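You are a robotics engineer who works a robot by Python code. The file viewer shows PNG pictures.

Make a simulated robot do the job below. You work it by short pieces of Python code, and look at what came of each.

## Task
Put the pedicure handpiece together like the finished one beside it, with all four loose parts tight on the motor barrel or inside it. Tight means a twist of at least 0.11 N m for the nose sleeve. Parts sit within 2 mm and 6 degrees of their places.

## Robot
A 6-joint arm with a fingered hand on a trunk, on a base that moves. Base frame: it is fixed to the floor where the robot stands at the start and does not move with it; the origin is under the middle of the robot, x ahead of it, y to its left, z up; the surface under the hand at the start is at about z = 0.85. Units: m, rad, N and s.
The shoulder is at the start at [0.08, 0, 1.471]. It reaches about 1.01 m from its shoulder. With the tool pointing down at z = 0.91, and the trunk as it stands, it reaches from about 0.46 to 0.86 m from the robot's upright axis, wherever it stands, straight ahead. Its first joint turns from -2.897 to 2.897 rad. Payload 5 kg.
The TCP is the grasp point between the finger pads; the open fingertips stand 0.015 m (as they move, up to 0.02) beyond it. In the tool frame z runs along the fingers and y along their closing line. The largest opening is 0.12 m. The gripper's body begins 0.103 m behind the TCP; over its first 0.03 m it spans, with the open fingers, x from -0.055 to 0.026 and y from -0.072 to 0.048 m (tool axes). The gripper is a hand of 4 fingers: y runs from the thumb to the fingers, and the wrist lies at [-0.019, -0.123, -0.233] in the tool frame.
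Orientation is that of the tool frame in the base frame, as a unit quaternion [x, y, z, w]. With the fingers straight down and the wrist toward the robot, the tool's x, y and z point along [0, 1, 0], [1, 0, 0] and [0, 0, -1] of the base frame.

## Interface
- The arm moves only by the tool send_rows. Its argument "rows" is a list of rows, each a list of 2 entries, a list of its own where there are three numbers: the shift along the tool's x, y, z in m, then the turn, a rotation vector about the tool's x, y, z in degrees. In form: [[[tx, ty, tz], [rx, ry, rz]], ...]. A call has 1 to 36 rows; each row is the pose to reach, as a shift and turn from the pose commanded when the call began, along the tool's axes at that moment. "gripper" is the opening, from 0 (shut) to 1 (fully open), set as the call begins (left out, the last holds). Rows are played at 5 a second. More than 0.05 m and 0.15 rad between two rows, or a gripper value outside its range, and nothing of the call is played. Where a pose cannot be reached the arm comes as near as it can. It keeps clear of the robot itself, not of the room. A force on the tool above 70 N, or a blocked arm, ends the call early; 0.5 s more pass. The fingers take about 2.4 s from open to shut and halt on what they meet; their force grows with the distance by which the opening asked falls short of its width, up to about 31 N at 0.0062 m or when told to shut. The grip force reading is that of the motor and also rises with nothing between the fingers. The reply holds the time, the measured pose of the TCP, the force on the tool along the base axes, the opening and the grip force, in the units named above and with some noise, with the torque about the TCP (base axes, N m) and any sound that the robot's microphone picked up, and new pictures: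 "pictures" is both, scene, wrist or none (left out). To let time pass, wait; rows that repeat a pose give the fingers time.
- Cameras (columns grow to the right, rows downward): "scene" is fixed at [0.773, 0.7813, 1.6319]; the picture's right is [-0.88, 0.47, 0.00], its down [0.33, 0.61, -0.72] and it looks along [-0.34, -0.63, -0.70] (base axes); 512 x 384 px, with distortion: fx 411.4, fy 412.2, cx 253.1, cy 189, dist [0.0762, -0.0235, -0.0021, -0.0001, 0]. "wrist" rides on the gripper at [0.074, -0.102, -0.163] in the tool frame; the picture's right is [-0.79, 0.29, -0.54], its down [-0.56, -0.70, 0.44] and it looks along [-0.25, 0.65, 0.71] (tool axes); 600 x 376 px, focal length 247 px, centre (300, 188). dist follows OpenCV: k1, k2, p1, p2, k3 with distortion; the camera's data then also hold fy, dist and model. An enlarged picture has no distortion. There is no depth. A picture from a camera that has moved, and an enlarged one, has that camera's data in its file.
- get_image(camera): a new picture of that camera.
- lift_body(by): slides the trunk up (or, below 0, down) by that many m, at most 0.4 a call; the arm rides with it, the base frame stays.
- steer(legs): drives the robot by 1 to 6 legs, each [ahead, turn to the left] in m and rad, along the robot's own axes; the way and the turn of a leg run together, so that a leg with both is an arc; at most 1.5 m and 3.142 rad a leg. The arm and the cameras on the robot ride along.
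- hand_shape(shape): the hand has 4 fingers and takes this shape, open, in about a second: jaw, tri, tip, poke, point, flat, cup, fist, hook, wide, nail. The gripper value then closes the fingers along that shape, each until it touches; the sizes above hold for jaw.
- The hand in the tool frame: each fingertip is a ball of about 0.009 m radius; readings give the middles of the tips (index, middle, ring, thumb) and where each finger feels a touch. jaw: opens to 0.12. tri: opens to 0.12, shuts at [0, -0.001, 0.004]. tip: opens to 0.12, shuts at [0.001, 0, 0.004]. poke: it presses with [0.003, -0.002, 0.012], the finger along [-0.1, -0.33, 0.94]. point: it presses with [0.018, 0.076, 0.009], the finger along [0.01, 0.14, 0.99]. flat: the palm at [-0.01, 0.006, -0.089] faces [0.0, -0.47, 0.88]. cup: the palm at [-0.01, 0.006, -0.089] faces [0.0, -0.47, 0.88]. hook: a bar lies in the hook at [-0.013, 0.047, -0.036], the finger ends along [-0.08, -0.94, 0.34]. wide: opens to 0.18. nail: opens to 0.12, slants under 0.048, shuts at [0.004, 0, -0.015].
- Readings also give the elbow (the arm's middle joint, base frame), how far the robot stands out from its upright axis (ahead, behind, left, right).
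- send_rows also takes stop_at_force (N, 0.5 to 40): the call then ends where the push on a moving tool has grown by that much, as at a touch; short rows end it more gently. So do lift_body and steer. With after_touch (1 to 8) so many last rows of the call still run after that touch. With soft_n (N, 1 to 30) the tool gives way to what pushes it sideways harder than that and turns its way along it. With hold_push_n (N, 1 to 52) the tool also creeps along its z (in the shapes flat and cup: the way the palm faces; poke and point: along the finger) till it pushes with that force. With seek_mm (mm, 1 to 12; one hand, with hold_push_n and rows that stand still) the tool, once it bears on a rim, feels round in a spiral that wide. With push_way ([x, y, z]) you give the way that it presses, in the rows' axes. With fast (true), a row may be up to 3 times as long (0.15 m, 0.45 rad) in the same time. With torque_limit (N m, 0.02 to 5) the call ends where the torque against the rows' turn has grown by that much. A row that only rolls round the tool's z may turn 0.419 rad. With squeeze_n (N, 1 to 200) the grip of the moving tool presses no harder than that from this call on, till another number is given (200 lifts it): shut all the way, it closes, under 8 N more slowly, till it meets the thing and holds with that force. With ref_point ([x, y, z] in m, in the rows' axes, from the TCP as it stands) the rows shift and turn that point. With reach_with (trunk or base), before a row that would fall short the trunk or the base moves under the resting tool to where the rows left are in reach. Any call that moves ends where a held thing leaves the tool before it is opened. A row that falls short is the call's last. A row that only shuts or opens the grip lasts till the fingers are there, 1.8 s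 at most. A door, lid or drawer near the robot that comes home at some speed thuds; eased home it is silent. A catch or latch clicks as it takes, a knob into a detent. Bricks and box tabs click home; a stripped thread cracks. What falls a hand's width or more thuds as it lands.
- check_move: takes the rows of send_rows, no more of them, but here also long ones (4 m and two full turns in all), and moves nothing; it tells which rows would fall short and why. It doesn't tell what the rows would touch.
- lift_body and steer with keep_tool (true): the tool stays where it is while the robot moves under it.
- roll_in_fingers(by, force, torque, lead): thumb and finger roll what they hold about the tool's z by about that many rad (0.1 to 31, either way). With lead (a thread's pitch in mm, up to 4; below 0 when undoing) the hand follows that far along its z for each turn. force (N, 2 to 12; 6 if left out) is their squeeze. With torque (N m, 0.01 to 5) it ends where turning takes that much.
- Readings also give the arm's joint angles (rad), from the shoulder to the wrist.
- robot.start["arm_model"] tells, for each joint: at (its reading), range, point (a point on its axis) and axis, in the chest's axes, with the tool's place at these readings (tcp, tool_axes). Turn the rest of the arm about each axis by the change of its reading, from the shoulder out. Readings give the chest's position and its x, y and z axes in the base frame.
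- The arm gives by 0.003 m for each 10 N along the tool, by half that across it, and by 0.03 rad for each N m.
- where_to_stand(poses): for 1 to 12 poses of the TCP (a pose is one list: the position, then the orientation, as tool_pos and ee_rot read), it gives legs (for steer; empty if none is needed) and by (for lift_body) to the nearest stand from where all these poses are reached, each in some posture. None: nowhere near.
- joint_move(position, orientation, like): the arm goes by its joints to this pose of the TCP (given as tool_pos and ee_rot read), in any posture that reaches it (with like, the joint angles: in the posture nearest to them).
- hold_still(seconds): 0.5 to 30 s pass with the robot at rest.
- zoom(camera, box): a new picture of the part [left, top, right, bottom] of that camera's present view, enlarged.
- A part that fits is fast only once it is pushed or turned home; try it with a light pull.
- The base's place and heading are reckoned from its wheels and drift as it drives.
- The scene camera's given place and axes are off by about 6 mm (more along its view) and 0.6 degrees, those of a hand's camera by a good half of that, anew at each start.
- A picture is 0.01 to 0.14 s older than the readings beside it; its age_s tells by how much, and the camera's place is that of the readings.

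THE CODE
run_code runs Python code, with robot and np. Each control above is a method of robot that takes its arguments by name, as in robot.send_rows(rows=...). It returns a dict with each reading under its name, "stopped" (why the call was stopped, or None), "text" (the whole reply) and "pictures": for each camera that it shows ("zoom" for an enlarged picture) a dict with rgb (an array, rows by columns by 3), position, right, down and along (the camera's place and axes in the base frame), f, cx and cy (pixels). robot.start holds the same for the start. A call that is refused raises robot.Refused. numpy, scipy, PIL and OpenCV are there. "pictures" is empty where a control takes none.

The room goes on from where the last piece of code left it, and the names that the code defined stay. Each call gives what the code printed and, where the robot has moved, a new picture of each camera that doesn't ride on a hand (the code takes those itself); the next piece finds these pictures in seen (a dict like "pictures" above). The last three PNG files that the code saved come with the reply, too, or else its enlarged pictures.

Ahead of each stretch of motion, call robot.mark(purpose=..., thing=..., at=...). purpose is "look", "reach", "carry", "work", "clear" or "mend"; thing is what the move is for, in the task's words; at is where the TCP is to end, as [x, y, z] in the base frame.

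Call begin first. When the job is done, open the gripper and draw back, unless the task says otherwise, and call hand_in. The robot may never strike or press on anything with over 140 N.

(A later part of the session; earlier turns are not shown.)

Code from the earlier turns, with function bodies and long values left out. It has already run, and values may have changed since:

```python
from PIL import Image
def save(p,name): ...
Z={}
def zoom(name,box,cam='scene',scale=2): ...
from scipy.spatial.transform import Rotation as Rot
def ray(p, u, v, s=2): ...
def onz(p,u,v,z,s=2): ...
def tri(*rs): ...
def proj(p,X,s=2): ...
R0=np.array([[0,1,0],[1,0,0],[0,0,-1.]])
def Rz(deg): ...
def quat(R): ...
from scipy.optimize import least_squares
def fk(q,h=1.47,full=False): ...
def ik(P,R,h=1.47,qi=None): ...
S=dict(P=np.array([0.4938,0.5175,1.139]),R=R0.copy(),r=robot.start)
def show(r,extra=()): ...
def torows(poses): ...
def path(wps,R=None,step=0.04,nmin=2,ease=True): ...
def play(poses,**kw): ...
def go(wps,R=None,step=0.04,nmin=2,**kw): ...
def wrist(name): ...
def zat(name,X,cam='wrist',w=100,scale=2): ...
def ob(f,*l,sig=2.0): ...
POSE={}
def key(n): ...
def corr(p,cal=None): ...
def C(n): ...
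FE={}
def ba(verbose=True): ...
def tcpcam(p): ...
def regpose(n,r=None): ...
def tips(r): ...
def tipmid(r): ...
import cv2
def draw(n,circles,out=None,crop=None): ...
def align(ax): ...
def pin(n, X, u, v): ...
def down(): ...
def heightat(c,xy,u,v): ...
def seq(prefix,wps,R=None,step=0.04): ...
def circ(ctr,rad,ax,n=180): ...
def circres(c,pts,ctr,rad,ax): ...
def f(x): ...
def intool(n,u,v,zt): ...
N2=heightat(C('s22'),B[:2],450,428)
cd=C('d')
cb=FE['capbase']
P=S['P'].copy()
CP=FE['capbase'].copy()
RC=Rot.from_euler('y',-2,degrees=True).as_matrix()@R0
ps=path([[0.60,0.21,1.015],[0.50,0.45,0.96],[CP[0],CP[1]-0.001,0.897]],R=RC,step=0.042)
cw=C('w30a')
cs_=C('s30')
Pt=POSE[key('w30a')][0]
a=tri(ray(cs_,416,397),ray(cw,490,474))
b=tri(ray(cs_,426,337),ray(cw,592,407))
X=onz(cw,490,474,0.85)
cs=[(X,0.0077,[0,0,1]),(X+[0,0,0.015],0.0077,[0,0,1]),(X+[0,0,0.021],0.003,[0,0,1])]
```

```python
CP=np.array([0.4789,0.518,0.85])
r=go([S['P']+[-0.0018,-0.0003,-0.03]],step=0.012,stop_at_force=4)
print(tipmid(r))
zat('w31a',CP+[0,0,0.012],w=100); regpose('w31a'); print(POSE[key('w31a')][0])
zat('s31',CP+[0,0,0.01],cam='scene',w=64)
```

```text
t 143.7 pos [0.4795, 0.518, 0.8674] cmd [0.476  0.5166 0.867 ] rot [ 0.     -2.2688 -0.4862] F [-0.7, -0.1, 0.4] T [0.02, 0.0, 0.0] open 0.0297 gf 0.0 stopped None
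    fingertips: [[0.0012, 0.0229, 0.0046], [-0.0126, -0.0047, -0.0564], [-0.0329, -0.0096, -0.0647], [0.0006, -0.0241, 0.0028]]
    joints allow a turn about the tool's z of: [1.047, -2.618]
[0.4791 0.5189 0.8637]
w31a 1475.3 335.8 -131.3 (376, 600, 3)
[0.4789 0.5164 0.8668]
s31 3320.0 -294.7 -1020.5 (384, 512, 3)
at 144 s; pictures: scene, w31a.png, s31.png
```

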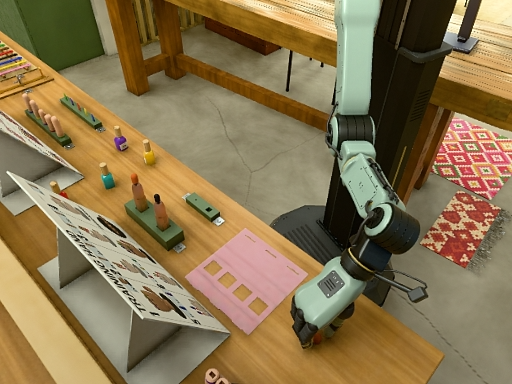

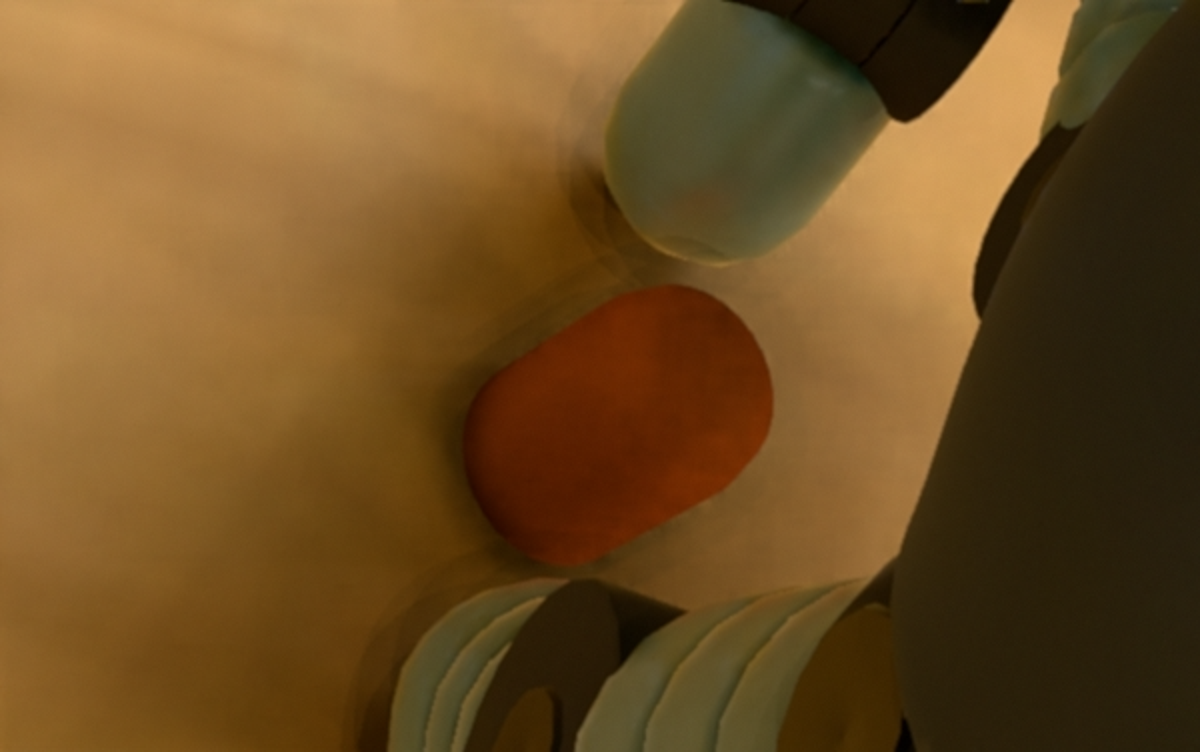

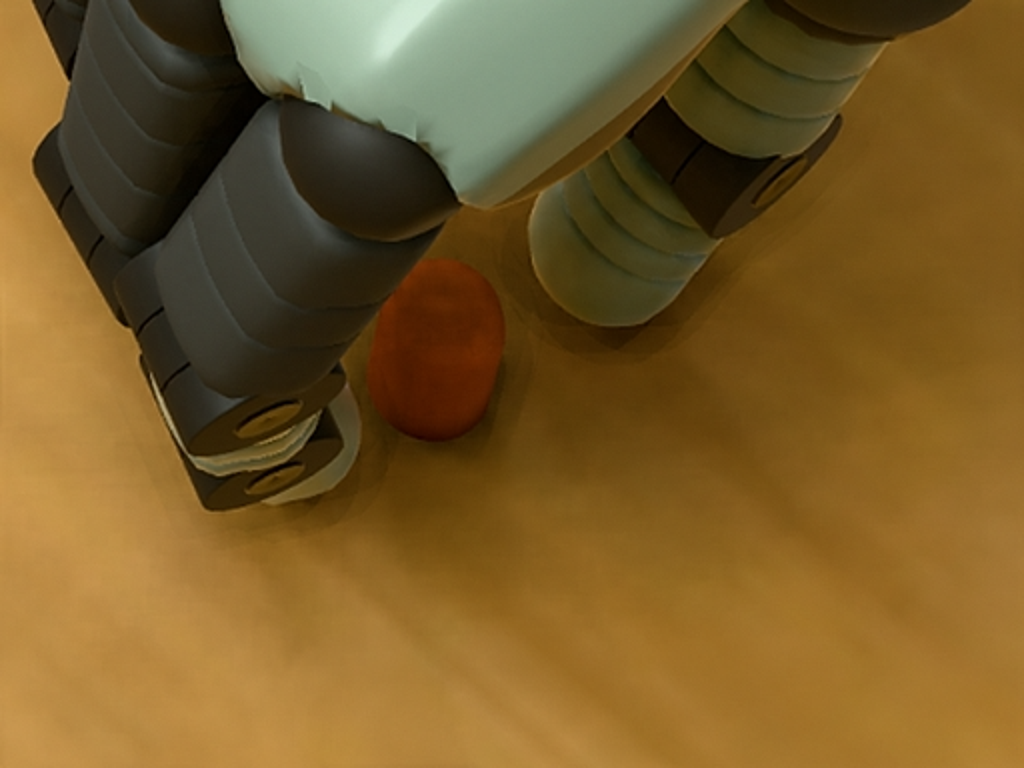

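```python
r=play([(S['P'],S['R'])]*2,gripper=0,squeeze_n=13)
zat('w32a',CP+[0,0,0.012],w=100)
if r['gripper_force']>8 and r['opening']>0.005:
    robot.mark(purpose='carry',thing='abrasive cap',at=[0.650,0.128,0.99])
    S['P']=S['P']+[0.0022,0.0008,0]
    P=S['P'].copy()
    pre=[(P+[0,0,z],S['R']) for z in (0.004,0.014)]
    ps=seq(pre,[[0.495,0.47,0.94],[0.57,0.27,1.005],[0.635,0.15,1.025],[0.650,0.128,1.02]],step=0.042)
    r=play(ps)
    zat('w33a',N2+[0,0,0.035],w=110); regpose('w33a'); print(POSE[key('w33a')][0])
    zat('s33',N2+[0,0,0.03],cam='scene',w=64)
```

```text
t 145.3 pos [0.4795, 0.5178, 0.8675] cmd [0.476  0.5166 0.867 ] rot [ 0.     -2.2688 -0.4862] F [-1.1, 0.4, 0.3] T [0.0, 0.03, 0.0] open 0.0128 gf 13.0 stopped None
    mean force: [0.07, 0.09, -0.08]
    fingertips: [[0.0035, 0.0134, 0.0043], [-0.0107, -0.0038, -0.0648], [-0.033, -0.0081, -0.073], [-0.0002, -0.0161, 0.0027]]
    touch: [[0.002, 0.0071, 0.0051], -, -, [0.0005, -0.0089, 0.003]]
    joints allow a turn about the tool's z of: [1.047, -2.618]
w32a 1475.3 335.8 -131.3 (376, 600, 3)
t 149.2 pos [0.6513, 0.1265, 1.0174] cmd [0.65  0.128 1.02 ] rot [-0.081  -1.8638 -0.3241] F [0.0, -0.5, 0.1] T [0.01, 0.01, 0.01] open 0.0128 gf 12.7 stopped None
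    fingertips: [[0.0035, 0.0134, 0.0043], [-0.0113, -0.0021, -0.0689], [-0.0332, -0.0051, -0.0782], [0.001, -0.0163, 0.003]]
    touch: [[0.0027, 0.0069, 0.0035], -, -, [0.0018, -0.0082, 0.0032]]
    joints allow a turn about the tool's z of: [0.873, -1.396]
w33a 1347.0 370.8 -119.9 (376, 600, 3)
[0.6498 0.1264 1.0161]
s33 3303.1 983.6 127.9 (384, 512, 3)
at 149 s; pictures: scene, w32a.png, w33a.png, s33.png
```

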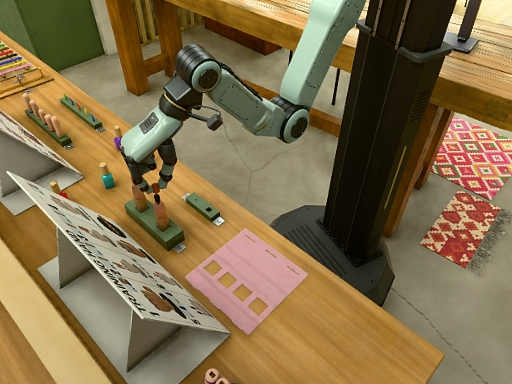

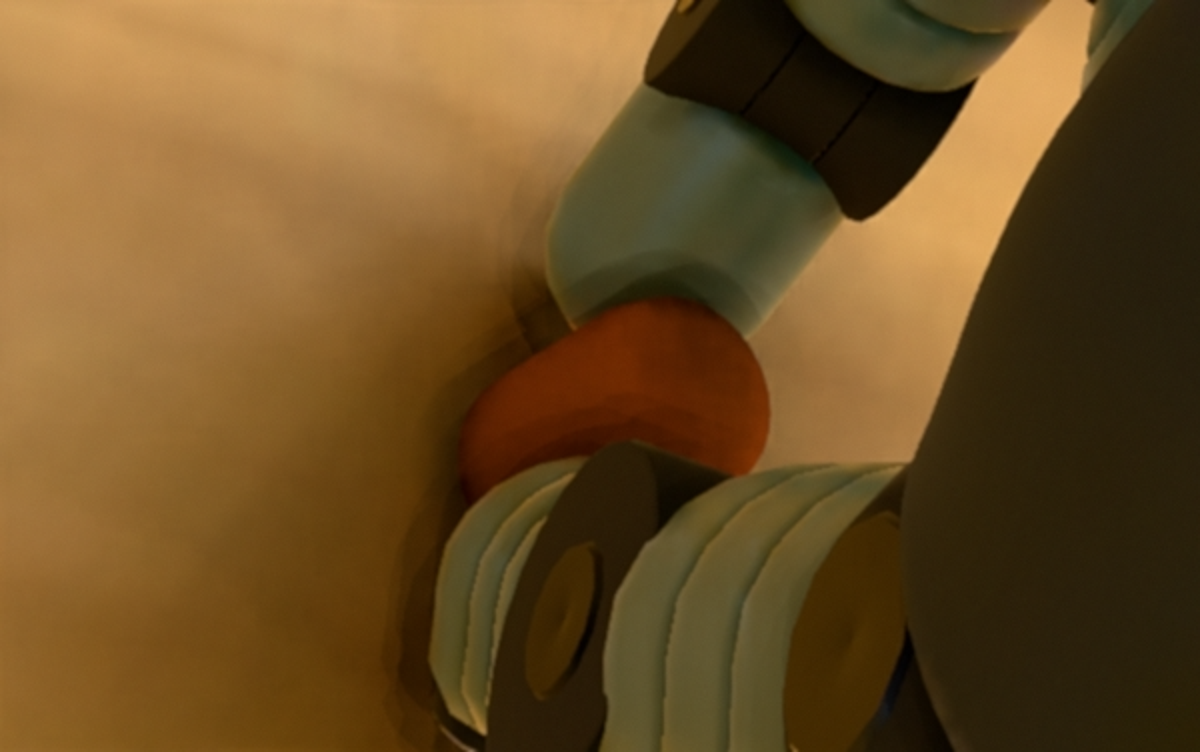

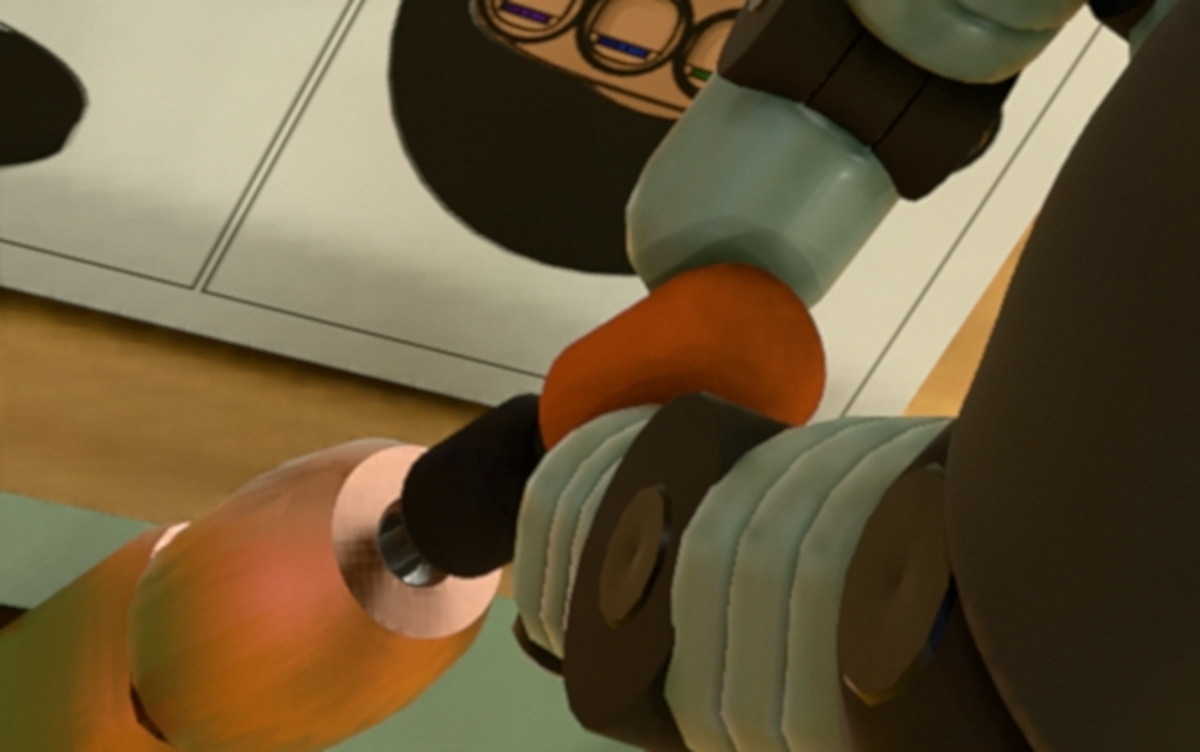

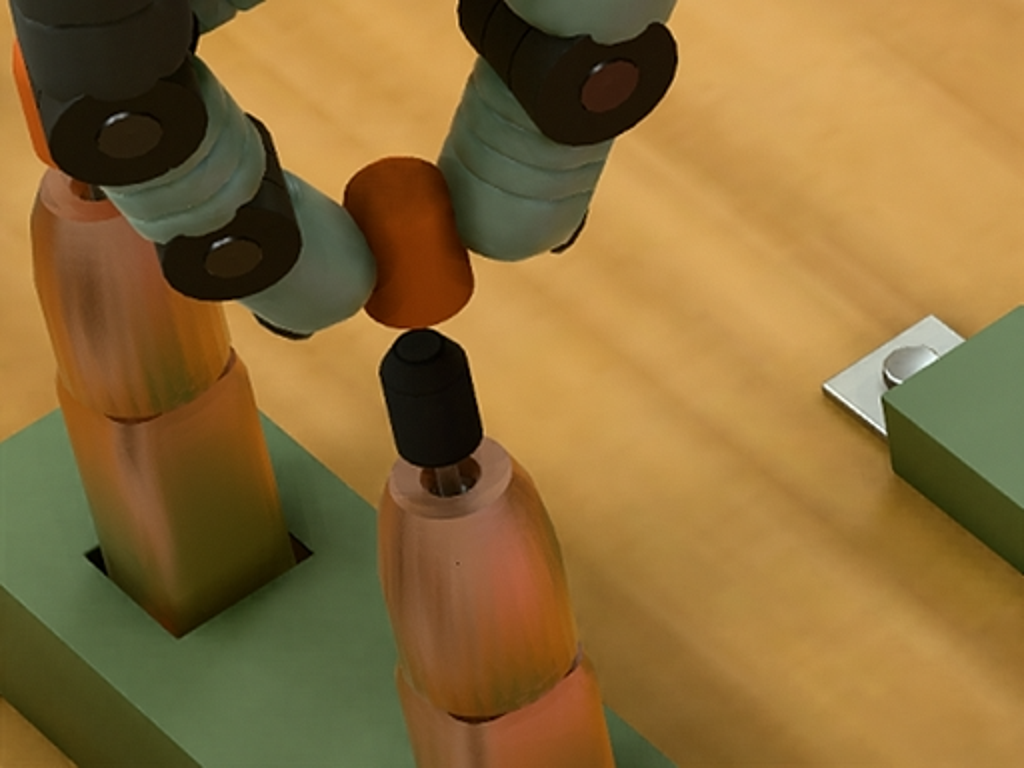

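```python
cw,e=pin('w33a',N2,418,541); print(e); cs_,e2=pin('s33',N2,450,476); print(e2)
H=heightat(cs_,N2[:2],418,346); print('head top',H)
ball=tri(ray(cs_,397,209),ray(cw,735,356)); print(ball)
ps_=[(473,283),(470,298),(458,313),(440,324),(415,328),(390,326),(372,318),(364,308)]
pw_=[(556,356),(545,378),(540,405),(541,428),(546,448)]
def f(x):
    ax=ball[0]-x[:3]; return np.r_[circres(cs_,ps_,x[:3],x[3],ax),circres(cw,pw_,x[:3],x[3],ax)]*1e3
s=least_squares(f,np.r_[ball[0]-[0,0,0.016],0.0075],x_scale=1e-3); print(s.x,s.fun); bt=s.x[:3]; ax=ball[0]-bt; print(np.degrees(ax[:2]/ax[2]),np.linalg.norm(ax),bt-H)
a=ax/np.linalg.norm(ax)
cs=[(bt,s.x[3],a),(bt+a*0.016,s.x[3],a),(H,0.003,[0,0,1]),(H-[0,0,0.018],0.006,[0,0,1]),(H-[0,0,0.005],0.006,[0,0,1])]
def drawc(n,c,circles,crop):
    im=np.array(Image.open(n+'.png').convert('RGB')).copy()
    for ctr,rad,ax in circles:
        for X in circ(ctr,rad,ax,36):
            u,v=proj(c,X); cv2.circle(im,(int(round(u)),int(round(v))),1,(0,255,255),-1)
    im=im[crop[1]:crop[3],crop[0]:crop[2]]; im=cv2.resize(im,None,fx=2,fy=2,interpolation=cv2.INTER_CUBIC); Image.fromarray(im).save(n+'_o.png')
drawc('s33',cs_,cs,[300,130,560,530]);drawc('w33a',cw,cs,[320,230,860,650])
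```

```text
[0.0008 0.0011 0.    ]
[ 0.  0. -0.]
head top [0.6513 0.1283 0.9902]
(array([0.6504, 0.1291, 1.0166]), [np.float64(0.00032768215989128834), np.float64(0.00032768215989134304)])
[0.6498 0.129  1.0009 0.0075] [-0.0843  0.0959  0.2086  0.2549 -0.1921 -0.1909  0.0077  0.0644  0.1113 -0.0432 -0.1047 -0.0751 -0.0526]
[2.2146 0.3412] 0.0157531679955767 [-0.0015  0.0007  0.0107]
at 149 s; pictures: s33_o.png, w33a_o.png
```

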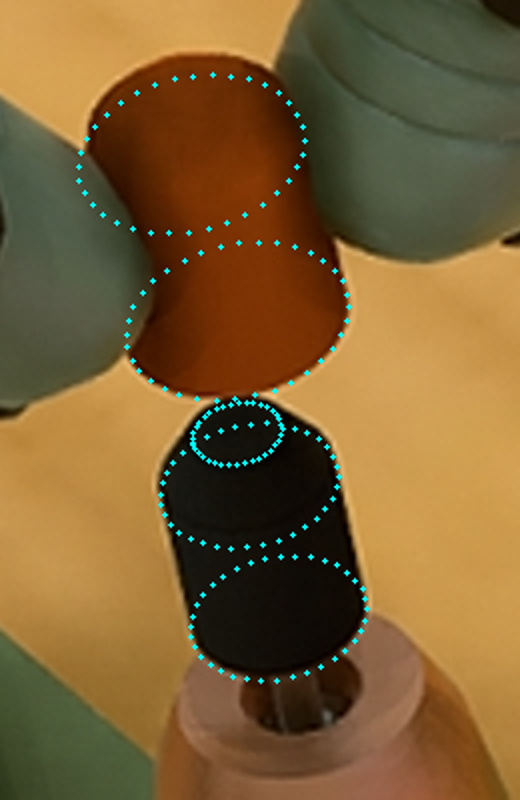

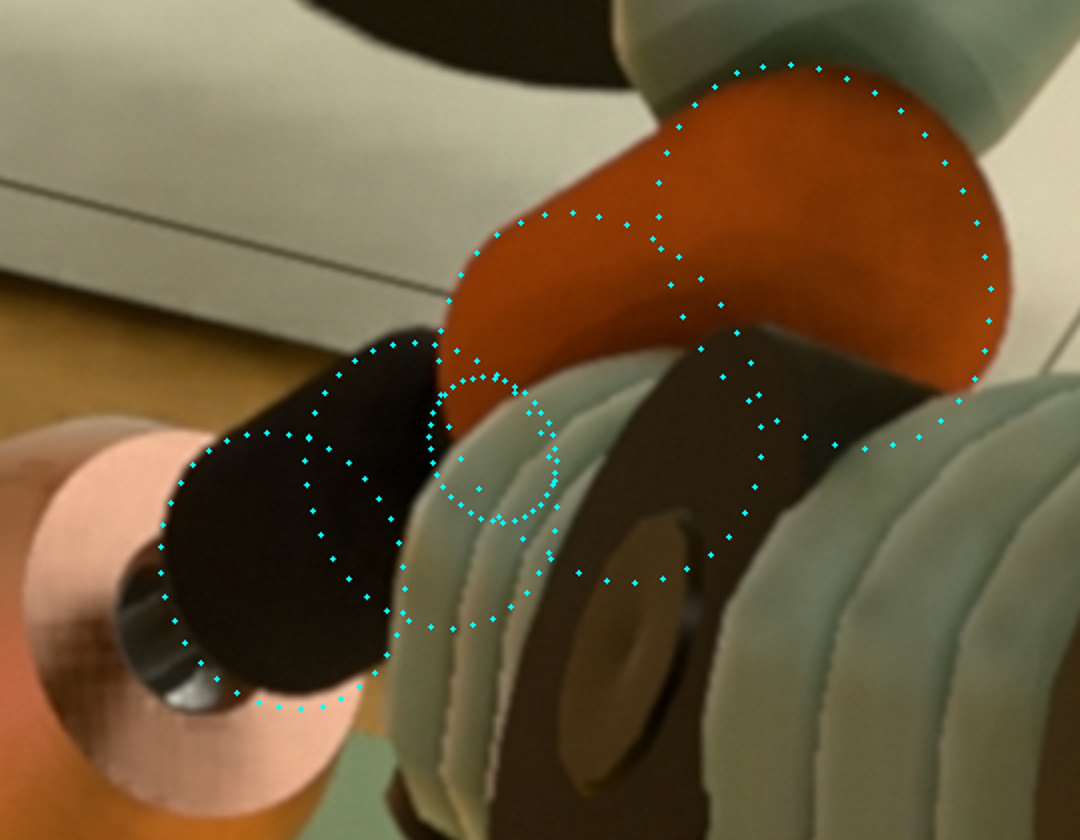

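```python
Pt=POSE[key('w33a')][0]+e
Ra=align(ax); Rn=Ra@S['R']
newP=np.r_[H[:2],bt[2]]-Ra@(bt-Pt); d=newP-Pt; print(d)
d[:2]*=0.8
P=S['P']+d
ps=[(S['P']+d*0.6+[0,0,-0.002],Rot.from_rotvec(Rot.from_matrix(Ra).as_rotvec()*0.6).as_matrix()@S['R'])]+[(P+[0,0,-z],Rn) for z in np.r_[0.006,np.arange(0.010,0.0371,0.003)]]
r=play(ps,stop_at_force=6)
zat('w34a',N2+[0,0,0.015],w=110); print(tcpcam(Z['w34a'])[0])
zat('s34',N2+[0,0,0.015],cam='scene',w=64)
```

```text
[ 0.0009 -0.0008  0.    ]
t 152.0 pos [0.651, 0.1275, 0.991] cmd [0.651  0.1275 0.991 ] rot [ 0.2432 -4.1342 -0.4053] F [-0.1, -0.6, 1.5] T [0.02, -0.01, 0.02] open 0.0135 gf 12.9 stopped stopped in row 12: the force on the tool changed by as much as was asked; the commanded pose now lies on the row's line, as far along as the tool got
    fingertips: [[0.0035, 0.0134, 0.0043], [-0.0113, -0.0021, -0.0689], [-0.0332, -0.0051, -0.0782], [0.0017, -0.0145, 0.0031]]
    touch: [[0.0016, 0.0072, 0.0041], -, -, [0.0016, -0.008, 0.003]]
    joints allow a turn about the tool's z of: [1.047, -1.571]
    stopped in row 12: the force on the tool changed by as much as was asked; the commanded pose now lies on the row's line, as far along as the tool got
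w34a 1347.0 359.9 -109.0 (376, 600, 3)
[0.6499 0.1258 0.9906]
s34 3297.6 974.6 95.9 (384, 512, 3)
at 152 s; pictures: scene, w34a.png, s34.png
```

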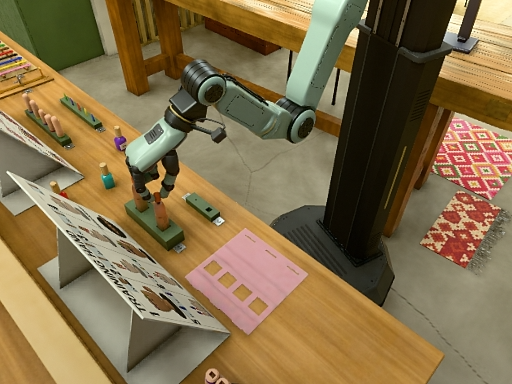

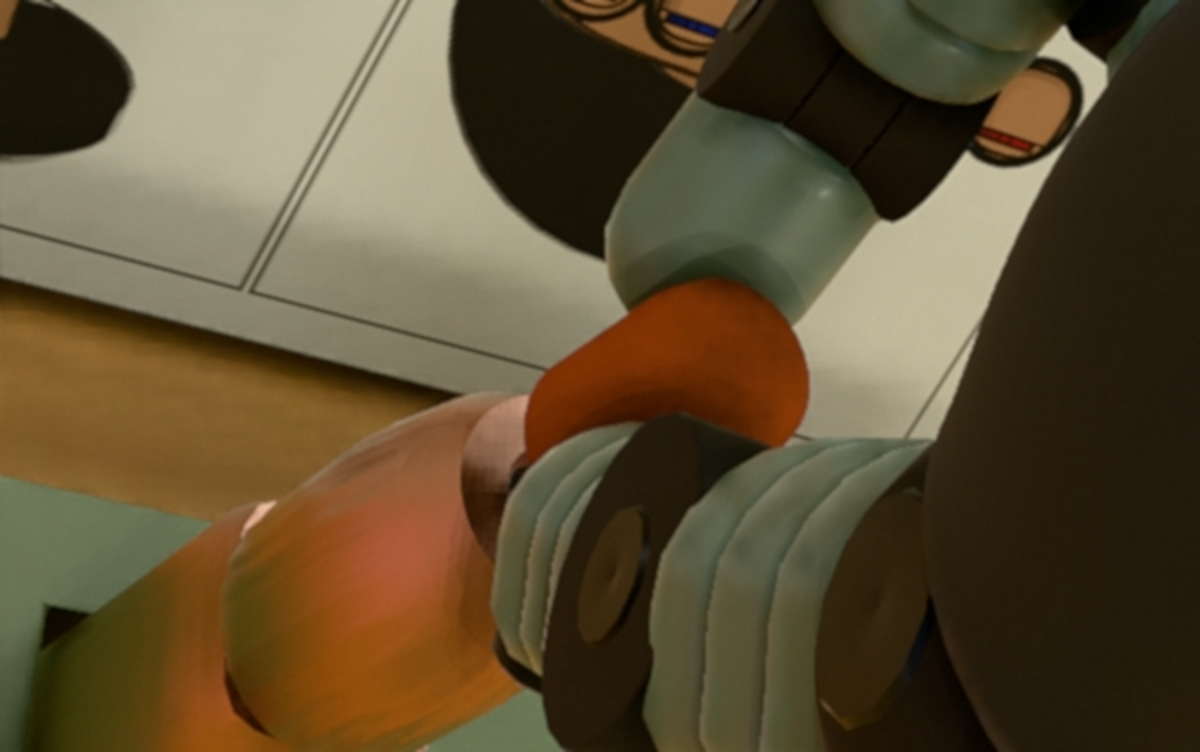

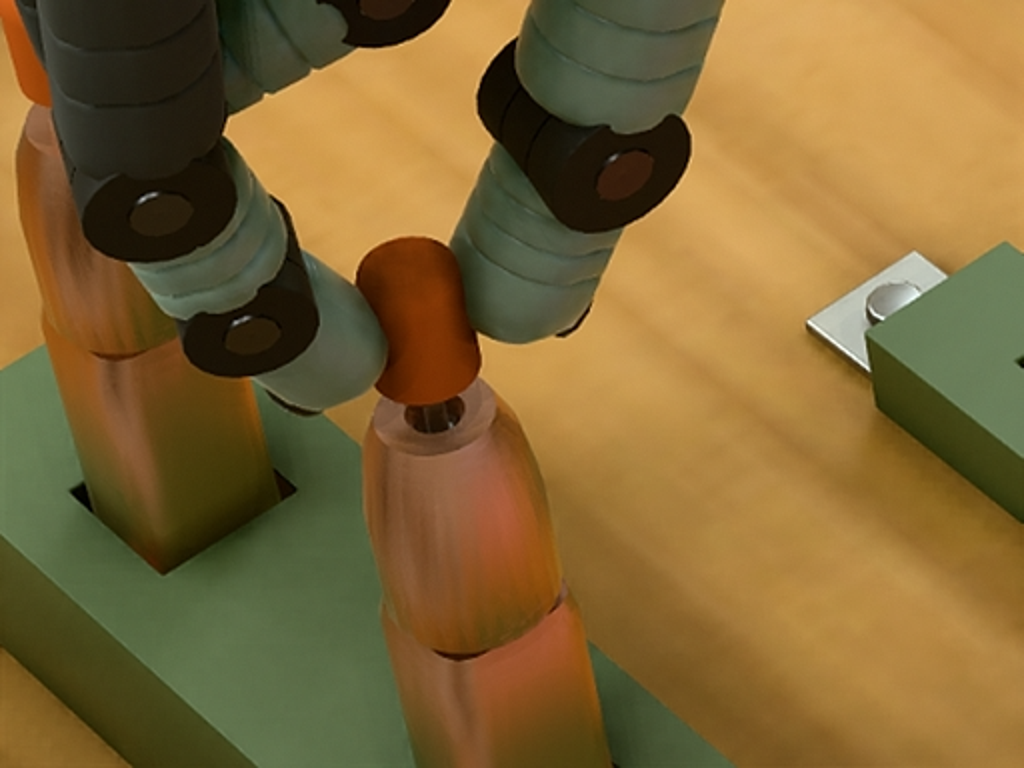

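```python
robot.mark(purpose='work',thing='abrasive cap',at=[0.651,0.1275,0.990])
P=S['P'].copy()
r=play([(P+[0,0,-z],S['R']) for z in (0.002,0.004,0.006,0.008,0.010,0.012)],stop_at_force=12)
zat('s35',N2+[0,0,0.015],cam='scene',w=64)
P=S['P'].copy()
r=play([(P+[0,0,z],S['R']) for z in (0.002,0.004,0.006,0.0075,0.0075,0.0075)])
zat('s36',N2+[0,0,0.015],cam='scene',w=64)
```

```text
t 153.5 pos [0.6512, 0.1258, 0.9805] cmd [0.651  0.1275 0.979 ] rot [ 0.3242 -4.2152 -0.4053] F [0.3, 0.3, 5.8] T [0.02, 0.0, 0.0] open 0.013 gf 13.2 stopped None
    fingertips: [[0.0032, 0.0099, 0.0038], [-0.0113, -0.0021, -0.0689], [-0.0332, -0.0051, -0.0782], [0.0001, -0.011, 0.001]]
    touch: [[0.0022, 0.008, 0.0031], -, -, [0.0007, -0.007, 0.001]]
    joints allow a turn about the tool's z of: [1.047, -1.571]
    heard: snap
s35 3297.6 974.6 95.9 (384, 512, 3)
t 155.0 pos [0.6517, 0.1273, 0.9849] cmd [0.651  0.1275 0.9865] rot [ 0.2432 -4.1342 -0.4053] F [0.6, -0.2, -1.7] T [0.01, 0.03, -0.01] open 0.0086 gf 6.2 stopped None
    mean force: [-0.01, 0.01, -2.07]
    fingertips: [[0.0026, 0.0108, 0.0053], [-0.0111, -0.0034, -0.0694], [-0.0332, -0.0051, -0.0782], [0.0007, -0.0131, 0.003]]
    touch: [[0.002, 0.0073, 0.0046], -, -, [0.0007, -0.0084, 0.0034]]
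    joints allow a turn about the tool's z of: [1.047, -1.571]
s36 3297.6 974.6 95.9 (384, 512, 3)
at 155 s; pictures: scene, s35.png, s36.png
```

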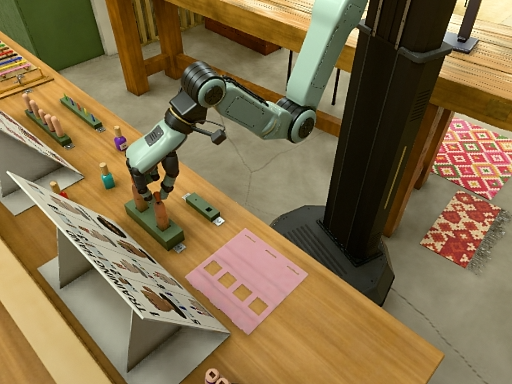

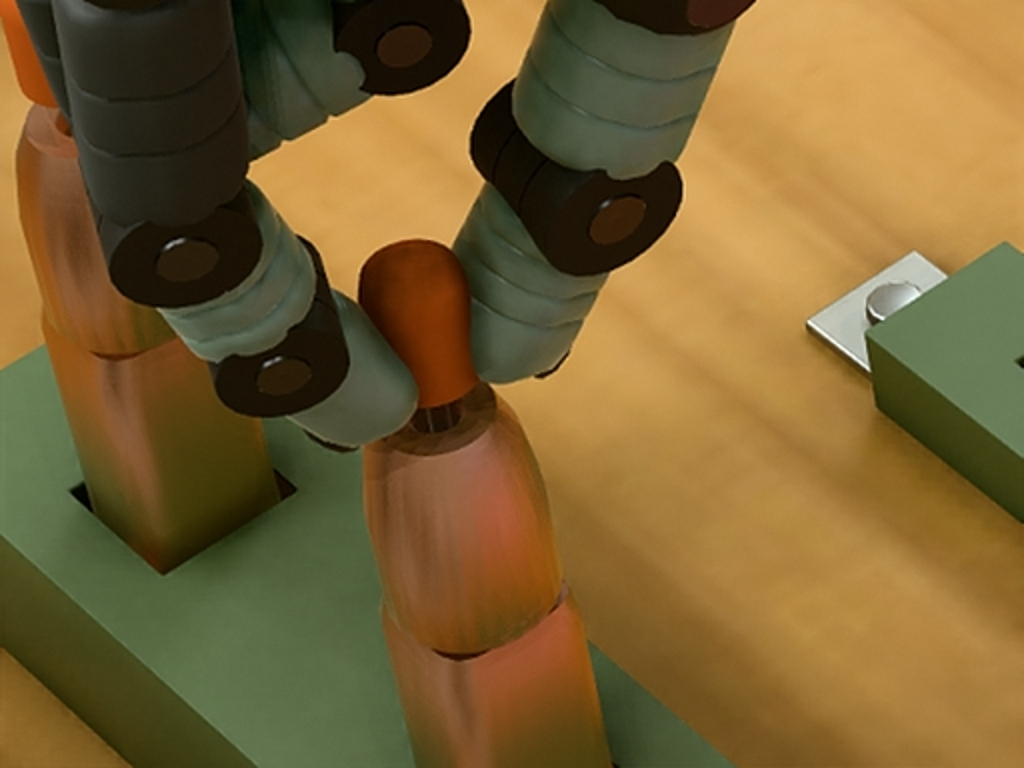

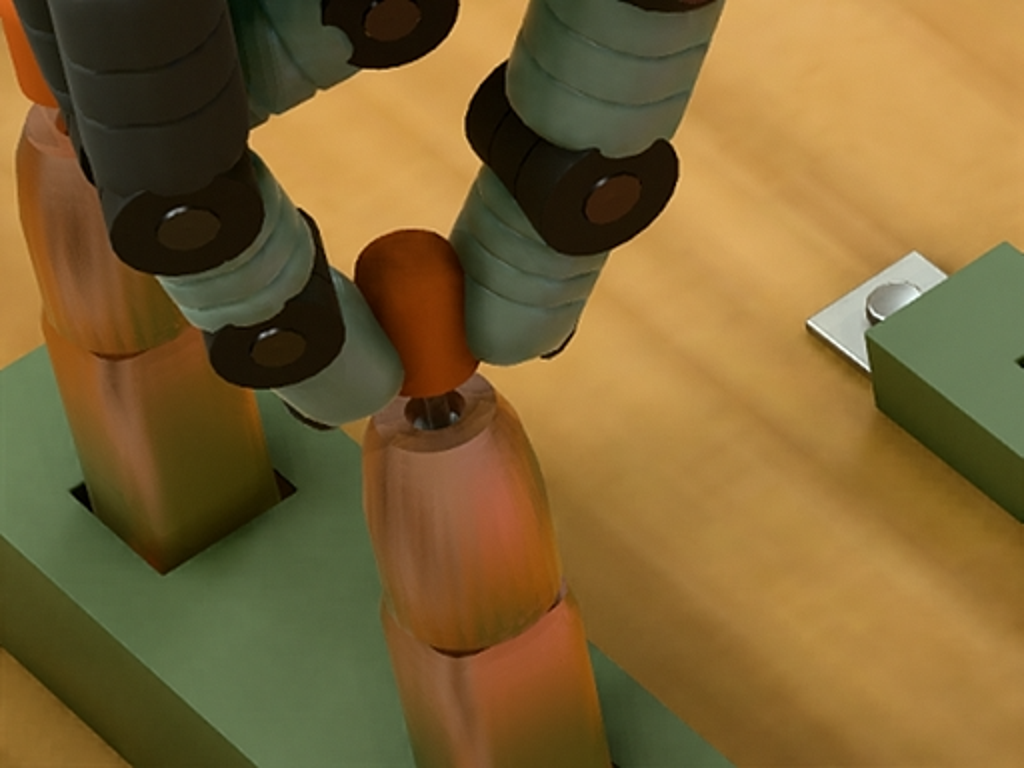

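```python
P=S['P'].copy()
r=play([(P+[0,0,-z],S['R']) for z in (0.002,0.004,0.0055,0.0065)],stop_at_force=5)
zat('s37',N2+[0,0,0.015],cam='scene',w=64)
robot.mark(purpose='clear',thing='handpiece',at=[0.56,0.17,1.04])
P=S['P'].copy()
pre=[(P+[0,0,z],S['R']) for z in (0.0,0.004,0.014,0.03)]
ps=seq(pre,[[0.64,0.132,1.035],[0.57,0.20,1.045]],step=0.03)
print(robot.check_move(rows=torows(ps))['text'])
r=play(ps,gripper=0.35)
zat('s38',N2+[0.012,-0.035,0.0],cam='scene',w=76)
wrist('w38')
```

```text
t 156.7 pos [0.6531, 0.1278, 0.9828] cmd [0.6531 0.1278 0.9828] rot [ 0.2432 -4.1342 -0.4053] F [-0.5, -0.4, 0.8] T [0.03, 0.0, 0.0] open 0.0082 gf 10.6 stopped stopped in row 4: the force on the tool changed by as much as was asked; the commanded pose now lies on the row's line, as far along as the tool got
    fingertips: [[0.0033, 0.0098, 0.0038], [-0.0112, -0.0021, -0.0689], [-0.0332, -0.0051, -0.0782], [0.001, -0.012, 0.0042]]
    touch: [[0.0018, 0.0071, 0.0036], -, -, [0.0013, -0.0079, 0.0031]]
    joints allow a turn about the tool's z of: [1.047, -1.571]
    stopped in row 4: the force on the tool changed by as much as was asked; the commanded pose now lies on the row's line, as far along as the tool got
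s37 3297.6 974.6 95.9 (384, 512, 3)
every row is in reach
fingertips at the last pose, as now bent (base frame): [[0.578, 0.202, 1.041], [0.561, 0.188, 1.113], [0.557, 0.166, 1.122], [0.556, 0.2, 1.04]]
t 160.4 pos [0.5684, 0.1992, 1.0429] cmd [0.57  0.2   1.045] rot [ 0.0811 -4.2962 -0.4053] F [-0.2, 0.8, -0.2] T [0.0, 0.01, 0.0] open 0.0425 gf 0.0 stopped None
    fingertips: [[0.0004, 0.03, 0.0043], [-0.0119, -0.004, -0.0564], [-0.0329, -0.009, -0.0664], [-0.0007, -0.0328, 0.0046]]
    joints allow a turn about the tool's z of: [0.524, -1.222]
s38 2780.9 921.9 127.9 (384, 512, 3)
at 160 s; pictures: scene, s37.png, s38.png, w38.png
```

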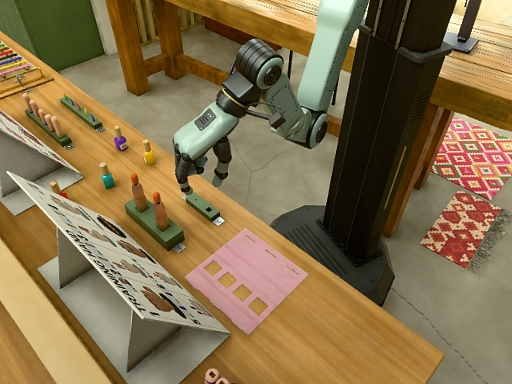

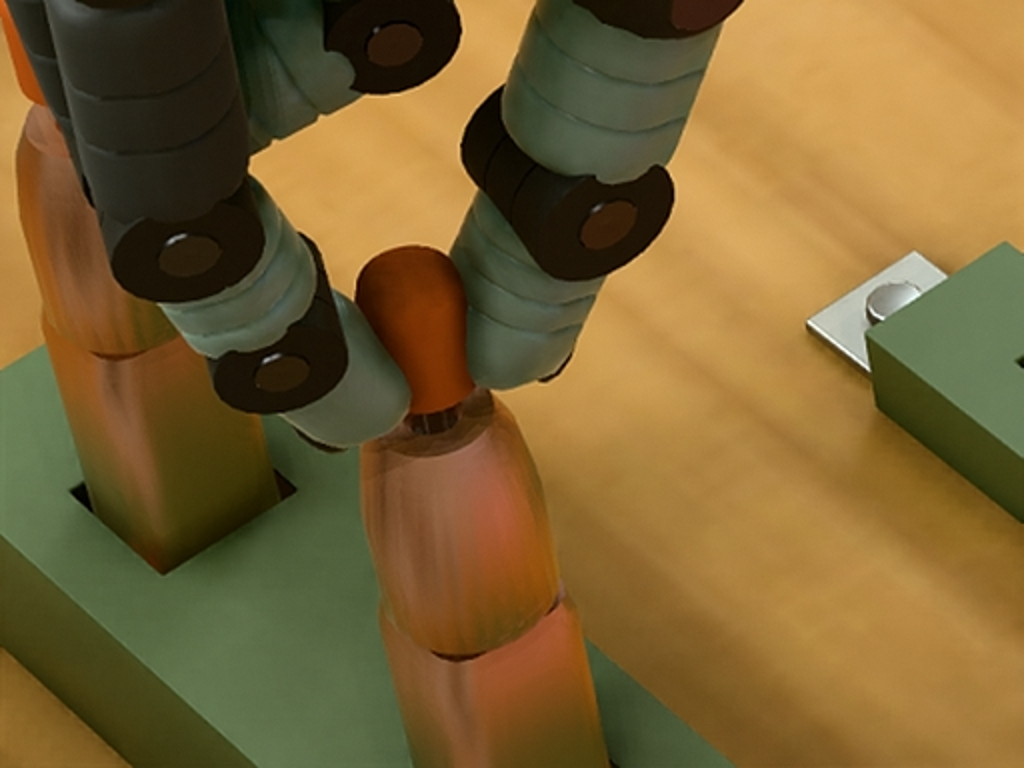

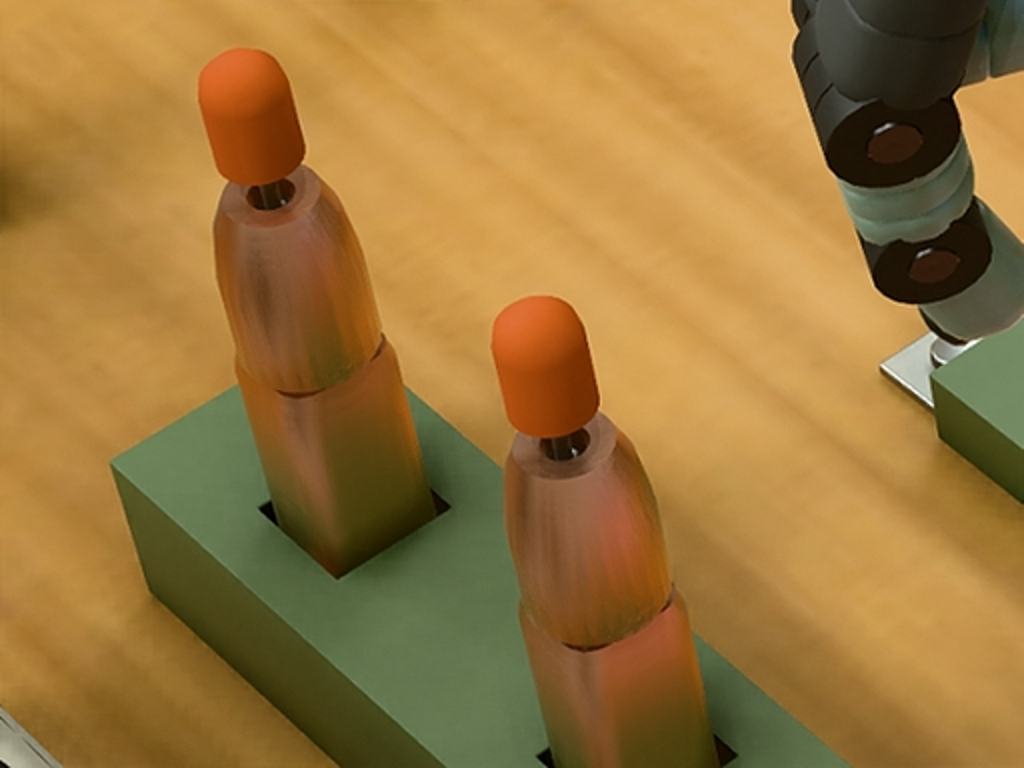

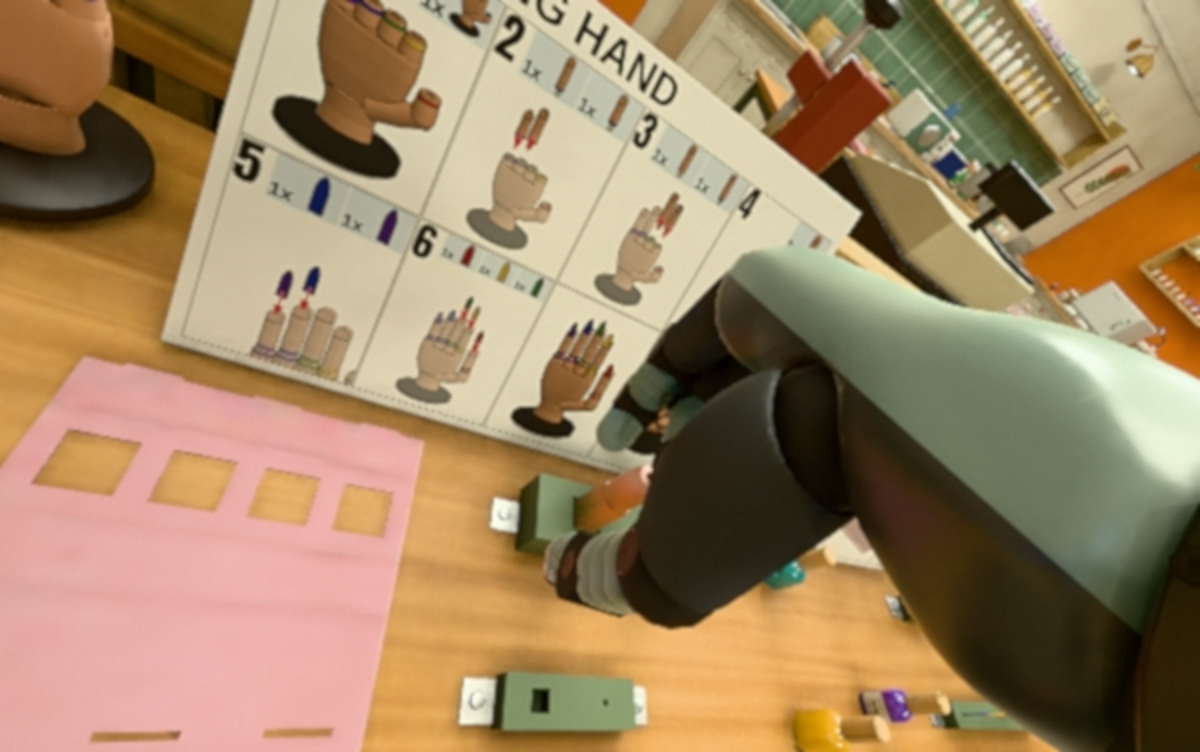

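```python
c=C('s38')
for nm,xy,pts in (('model',FE['nose'][:2],dict(nose=(271,194),rim=(262,152),ball=(244,92))),('mine',N2[:2],dict(nose=(564,444),rim=(554,403),ball=(539,342)))):
    print(nm,{k:heightat(c,xy,*p) for k,p in pts.items()})
zoom('end2',[0,70,170,200])
a=np.asarray(robot.start['pictures']['scene']['rgb']).astype(float); b=np.asarray(robot.get_image(camera='scene')['pictures']['scene']['rgb']).astype(float)
Image.fromarray(np.clip(np.abs(a-b)*3,0,255).astype('uint8')).resize((1024,768)).save('diff.png')
```

```text
model {'nose': array([0.6764, 0.0474, 0.9644]), 'rim': array([0.6761, 0.0474, 0.9742]), 'ball': array([0.6764, 0.0474, 0.9883])}
mine {'nose': array([0.6514, 0.1282, 0.9641]), 'rim': array([0.6516, 0.1282, 0.9738]), 'ball': array([0.6518, 0.1282, 0.988 ])}
end2 1229.3 748.0 351.0 (384, 512, 3)
at 160 s; pictures: end2.png, diff.png
```

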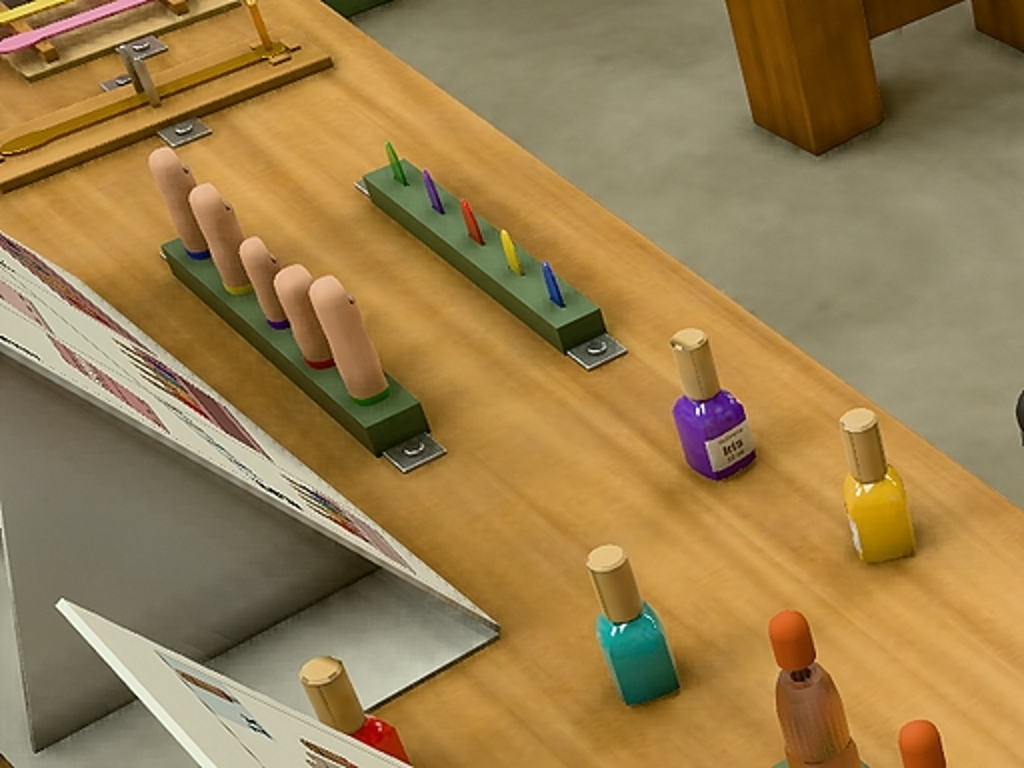

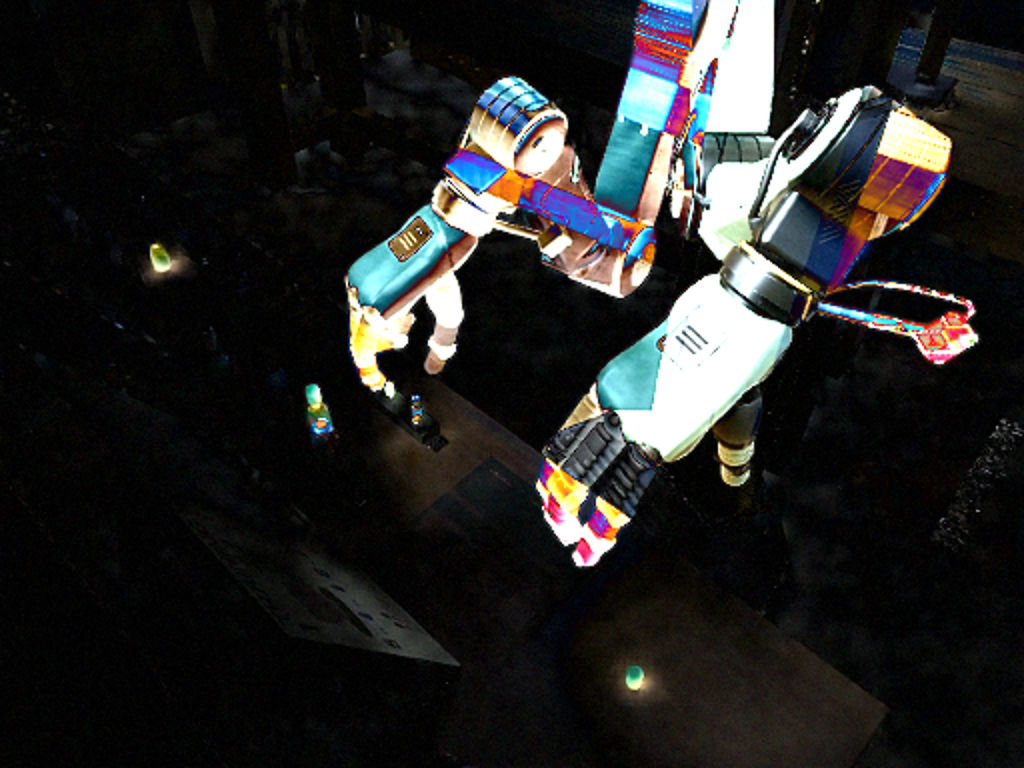

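Request:
hand_in()

```text
Handed in.
```

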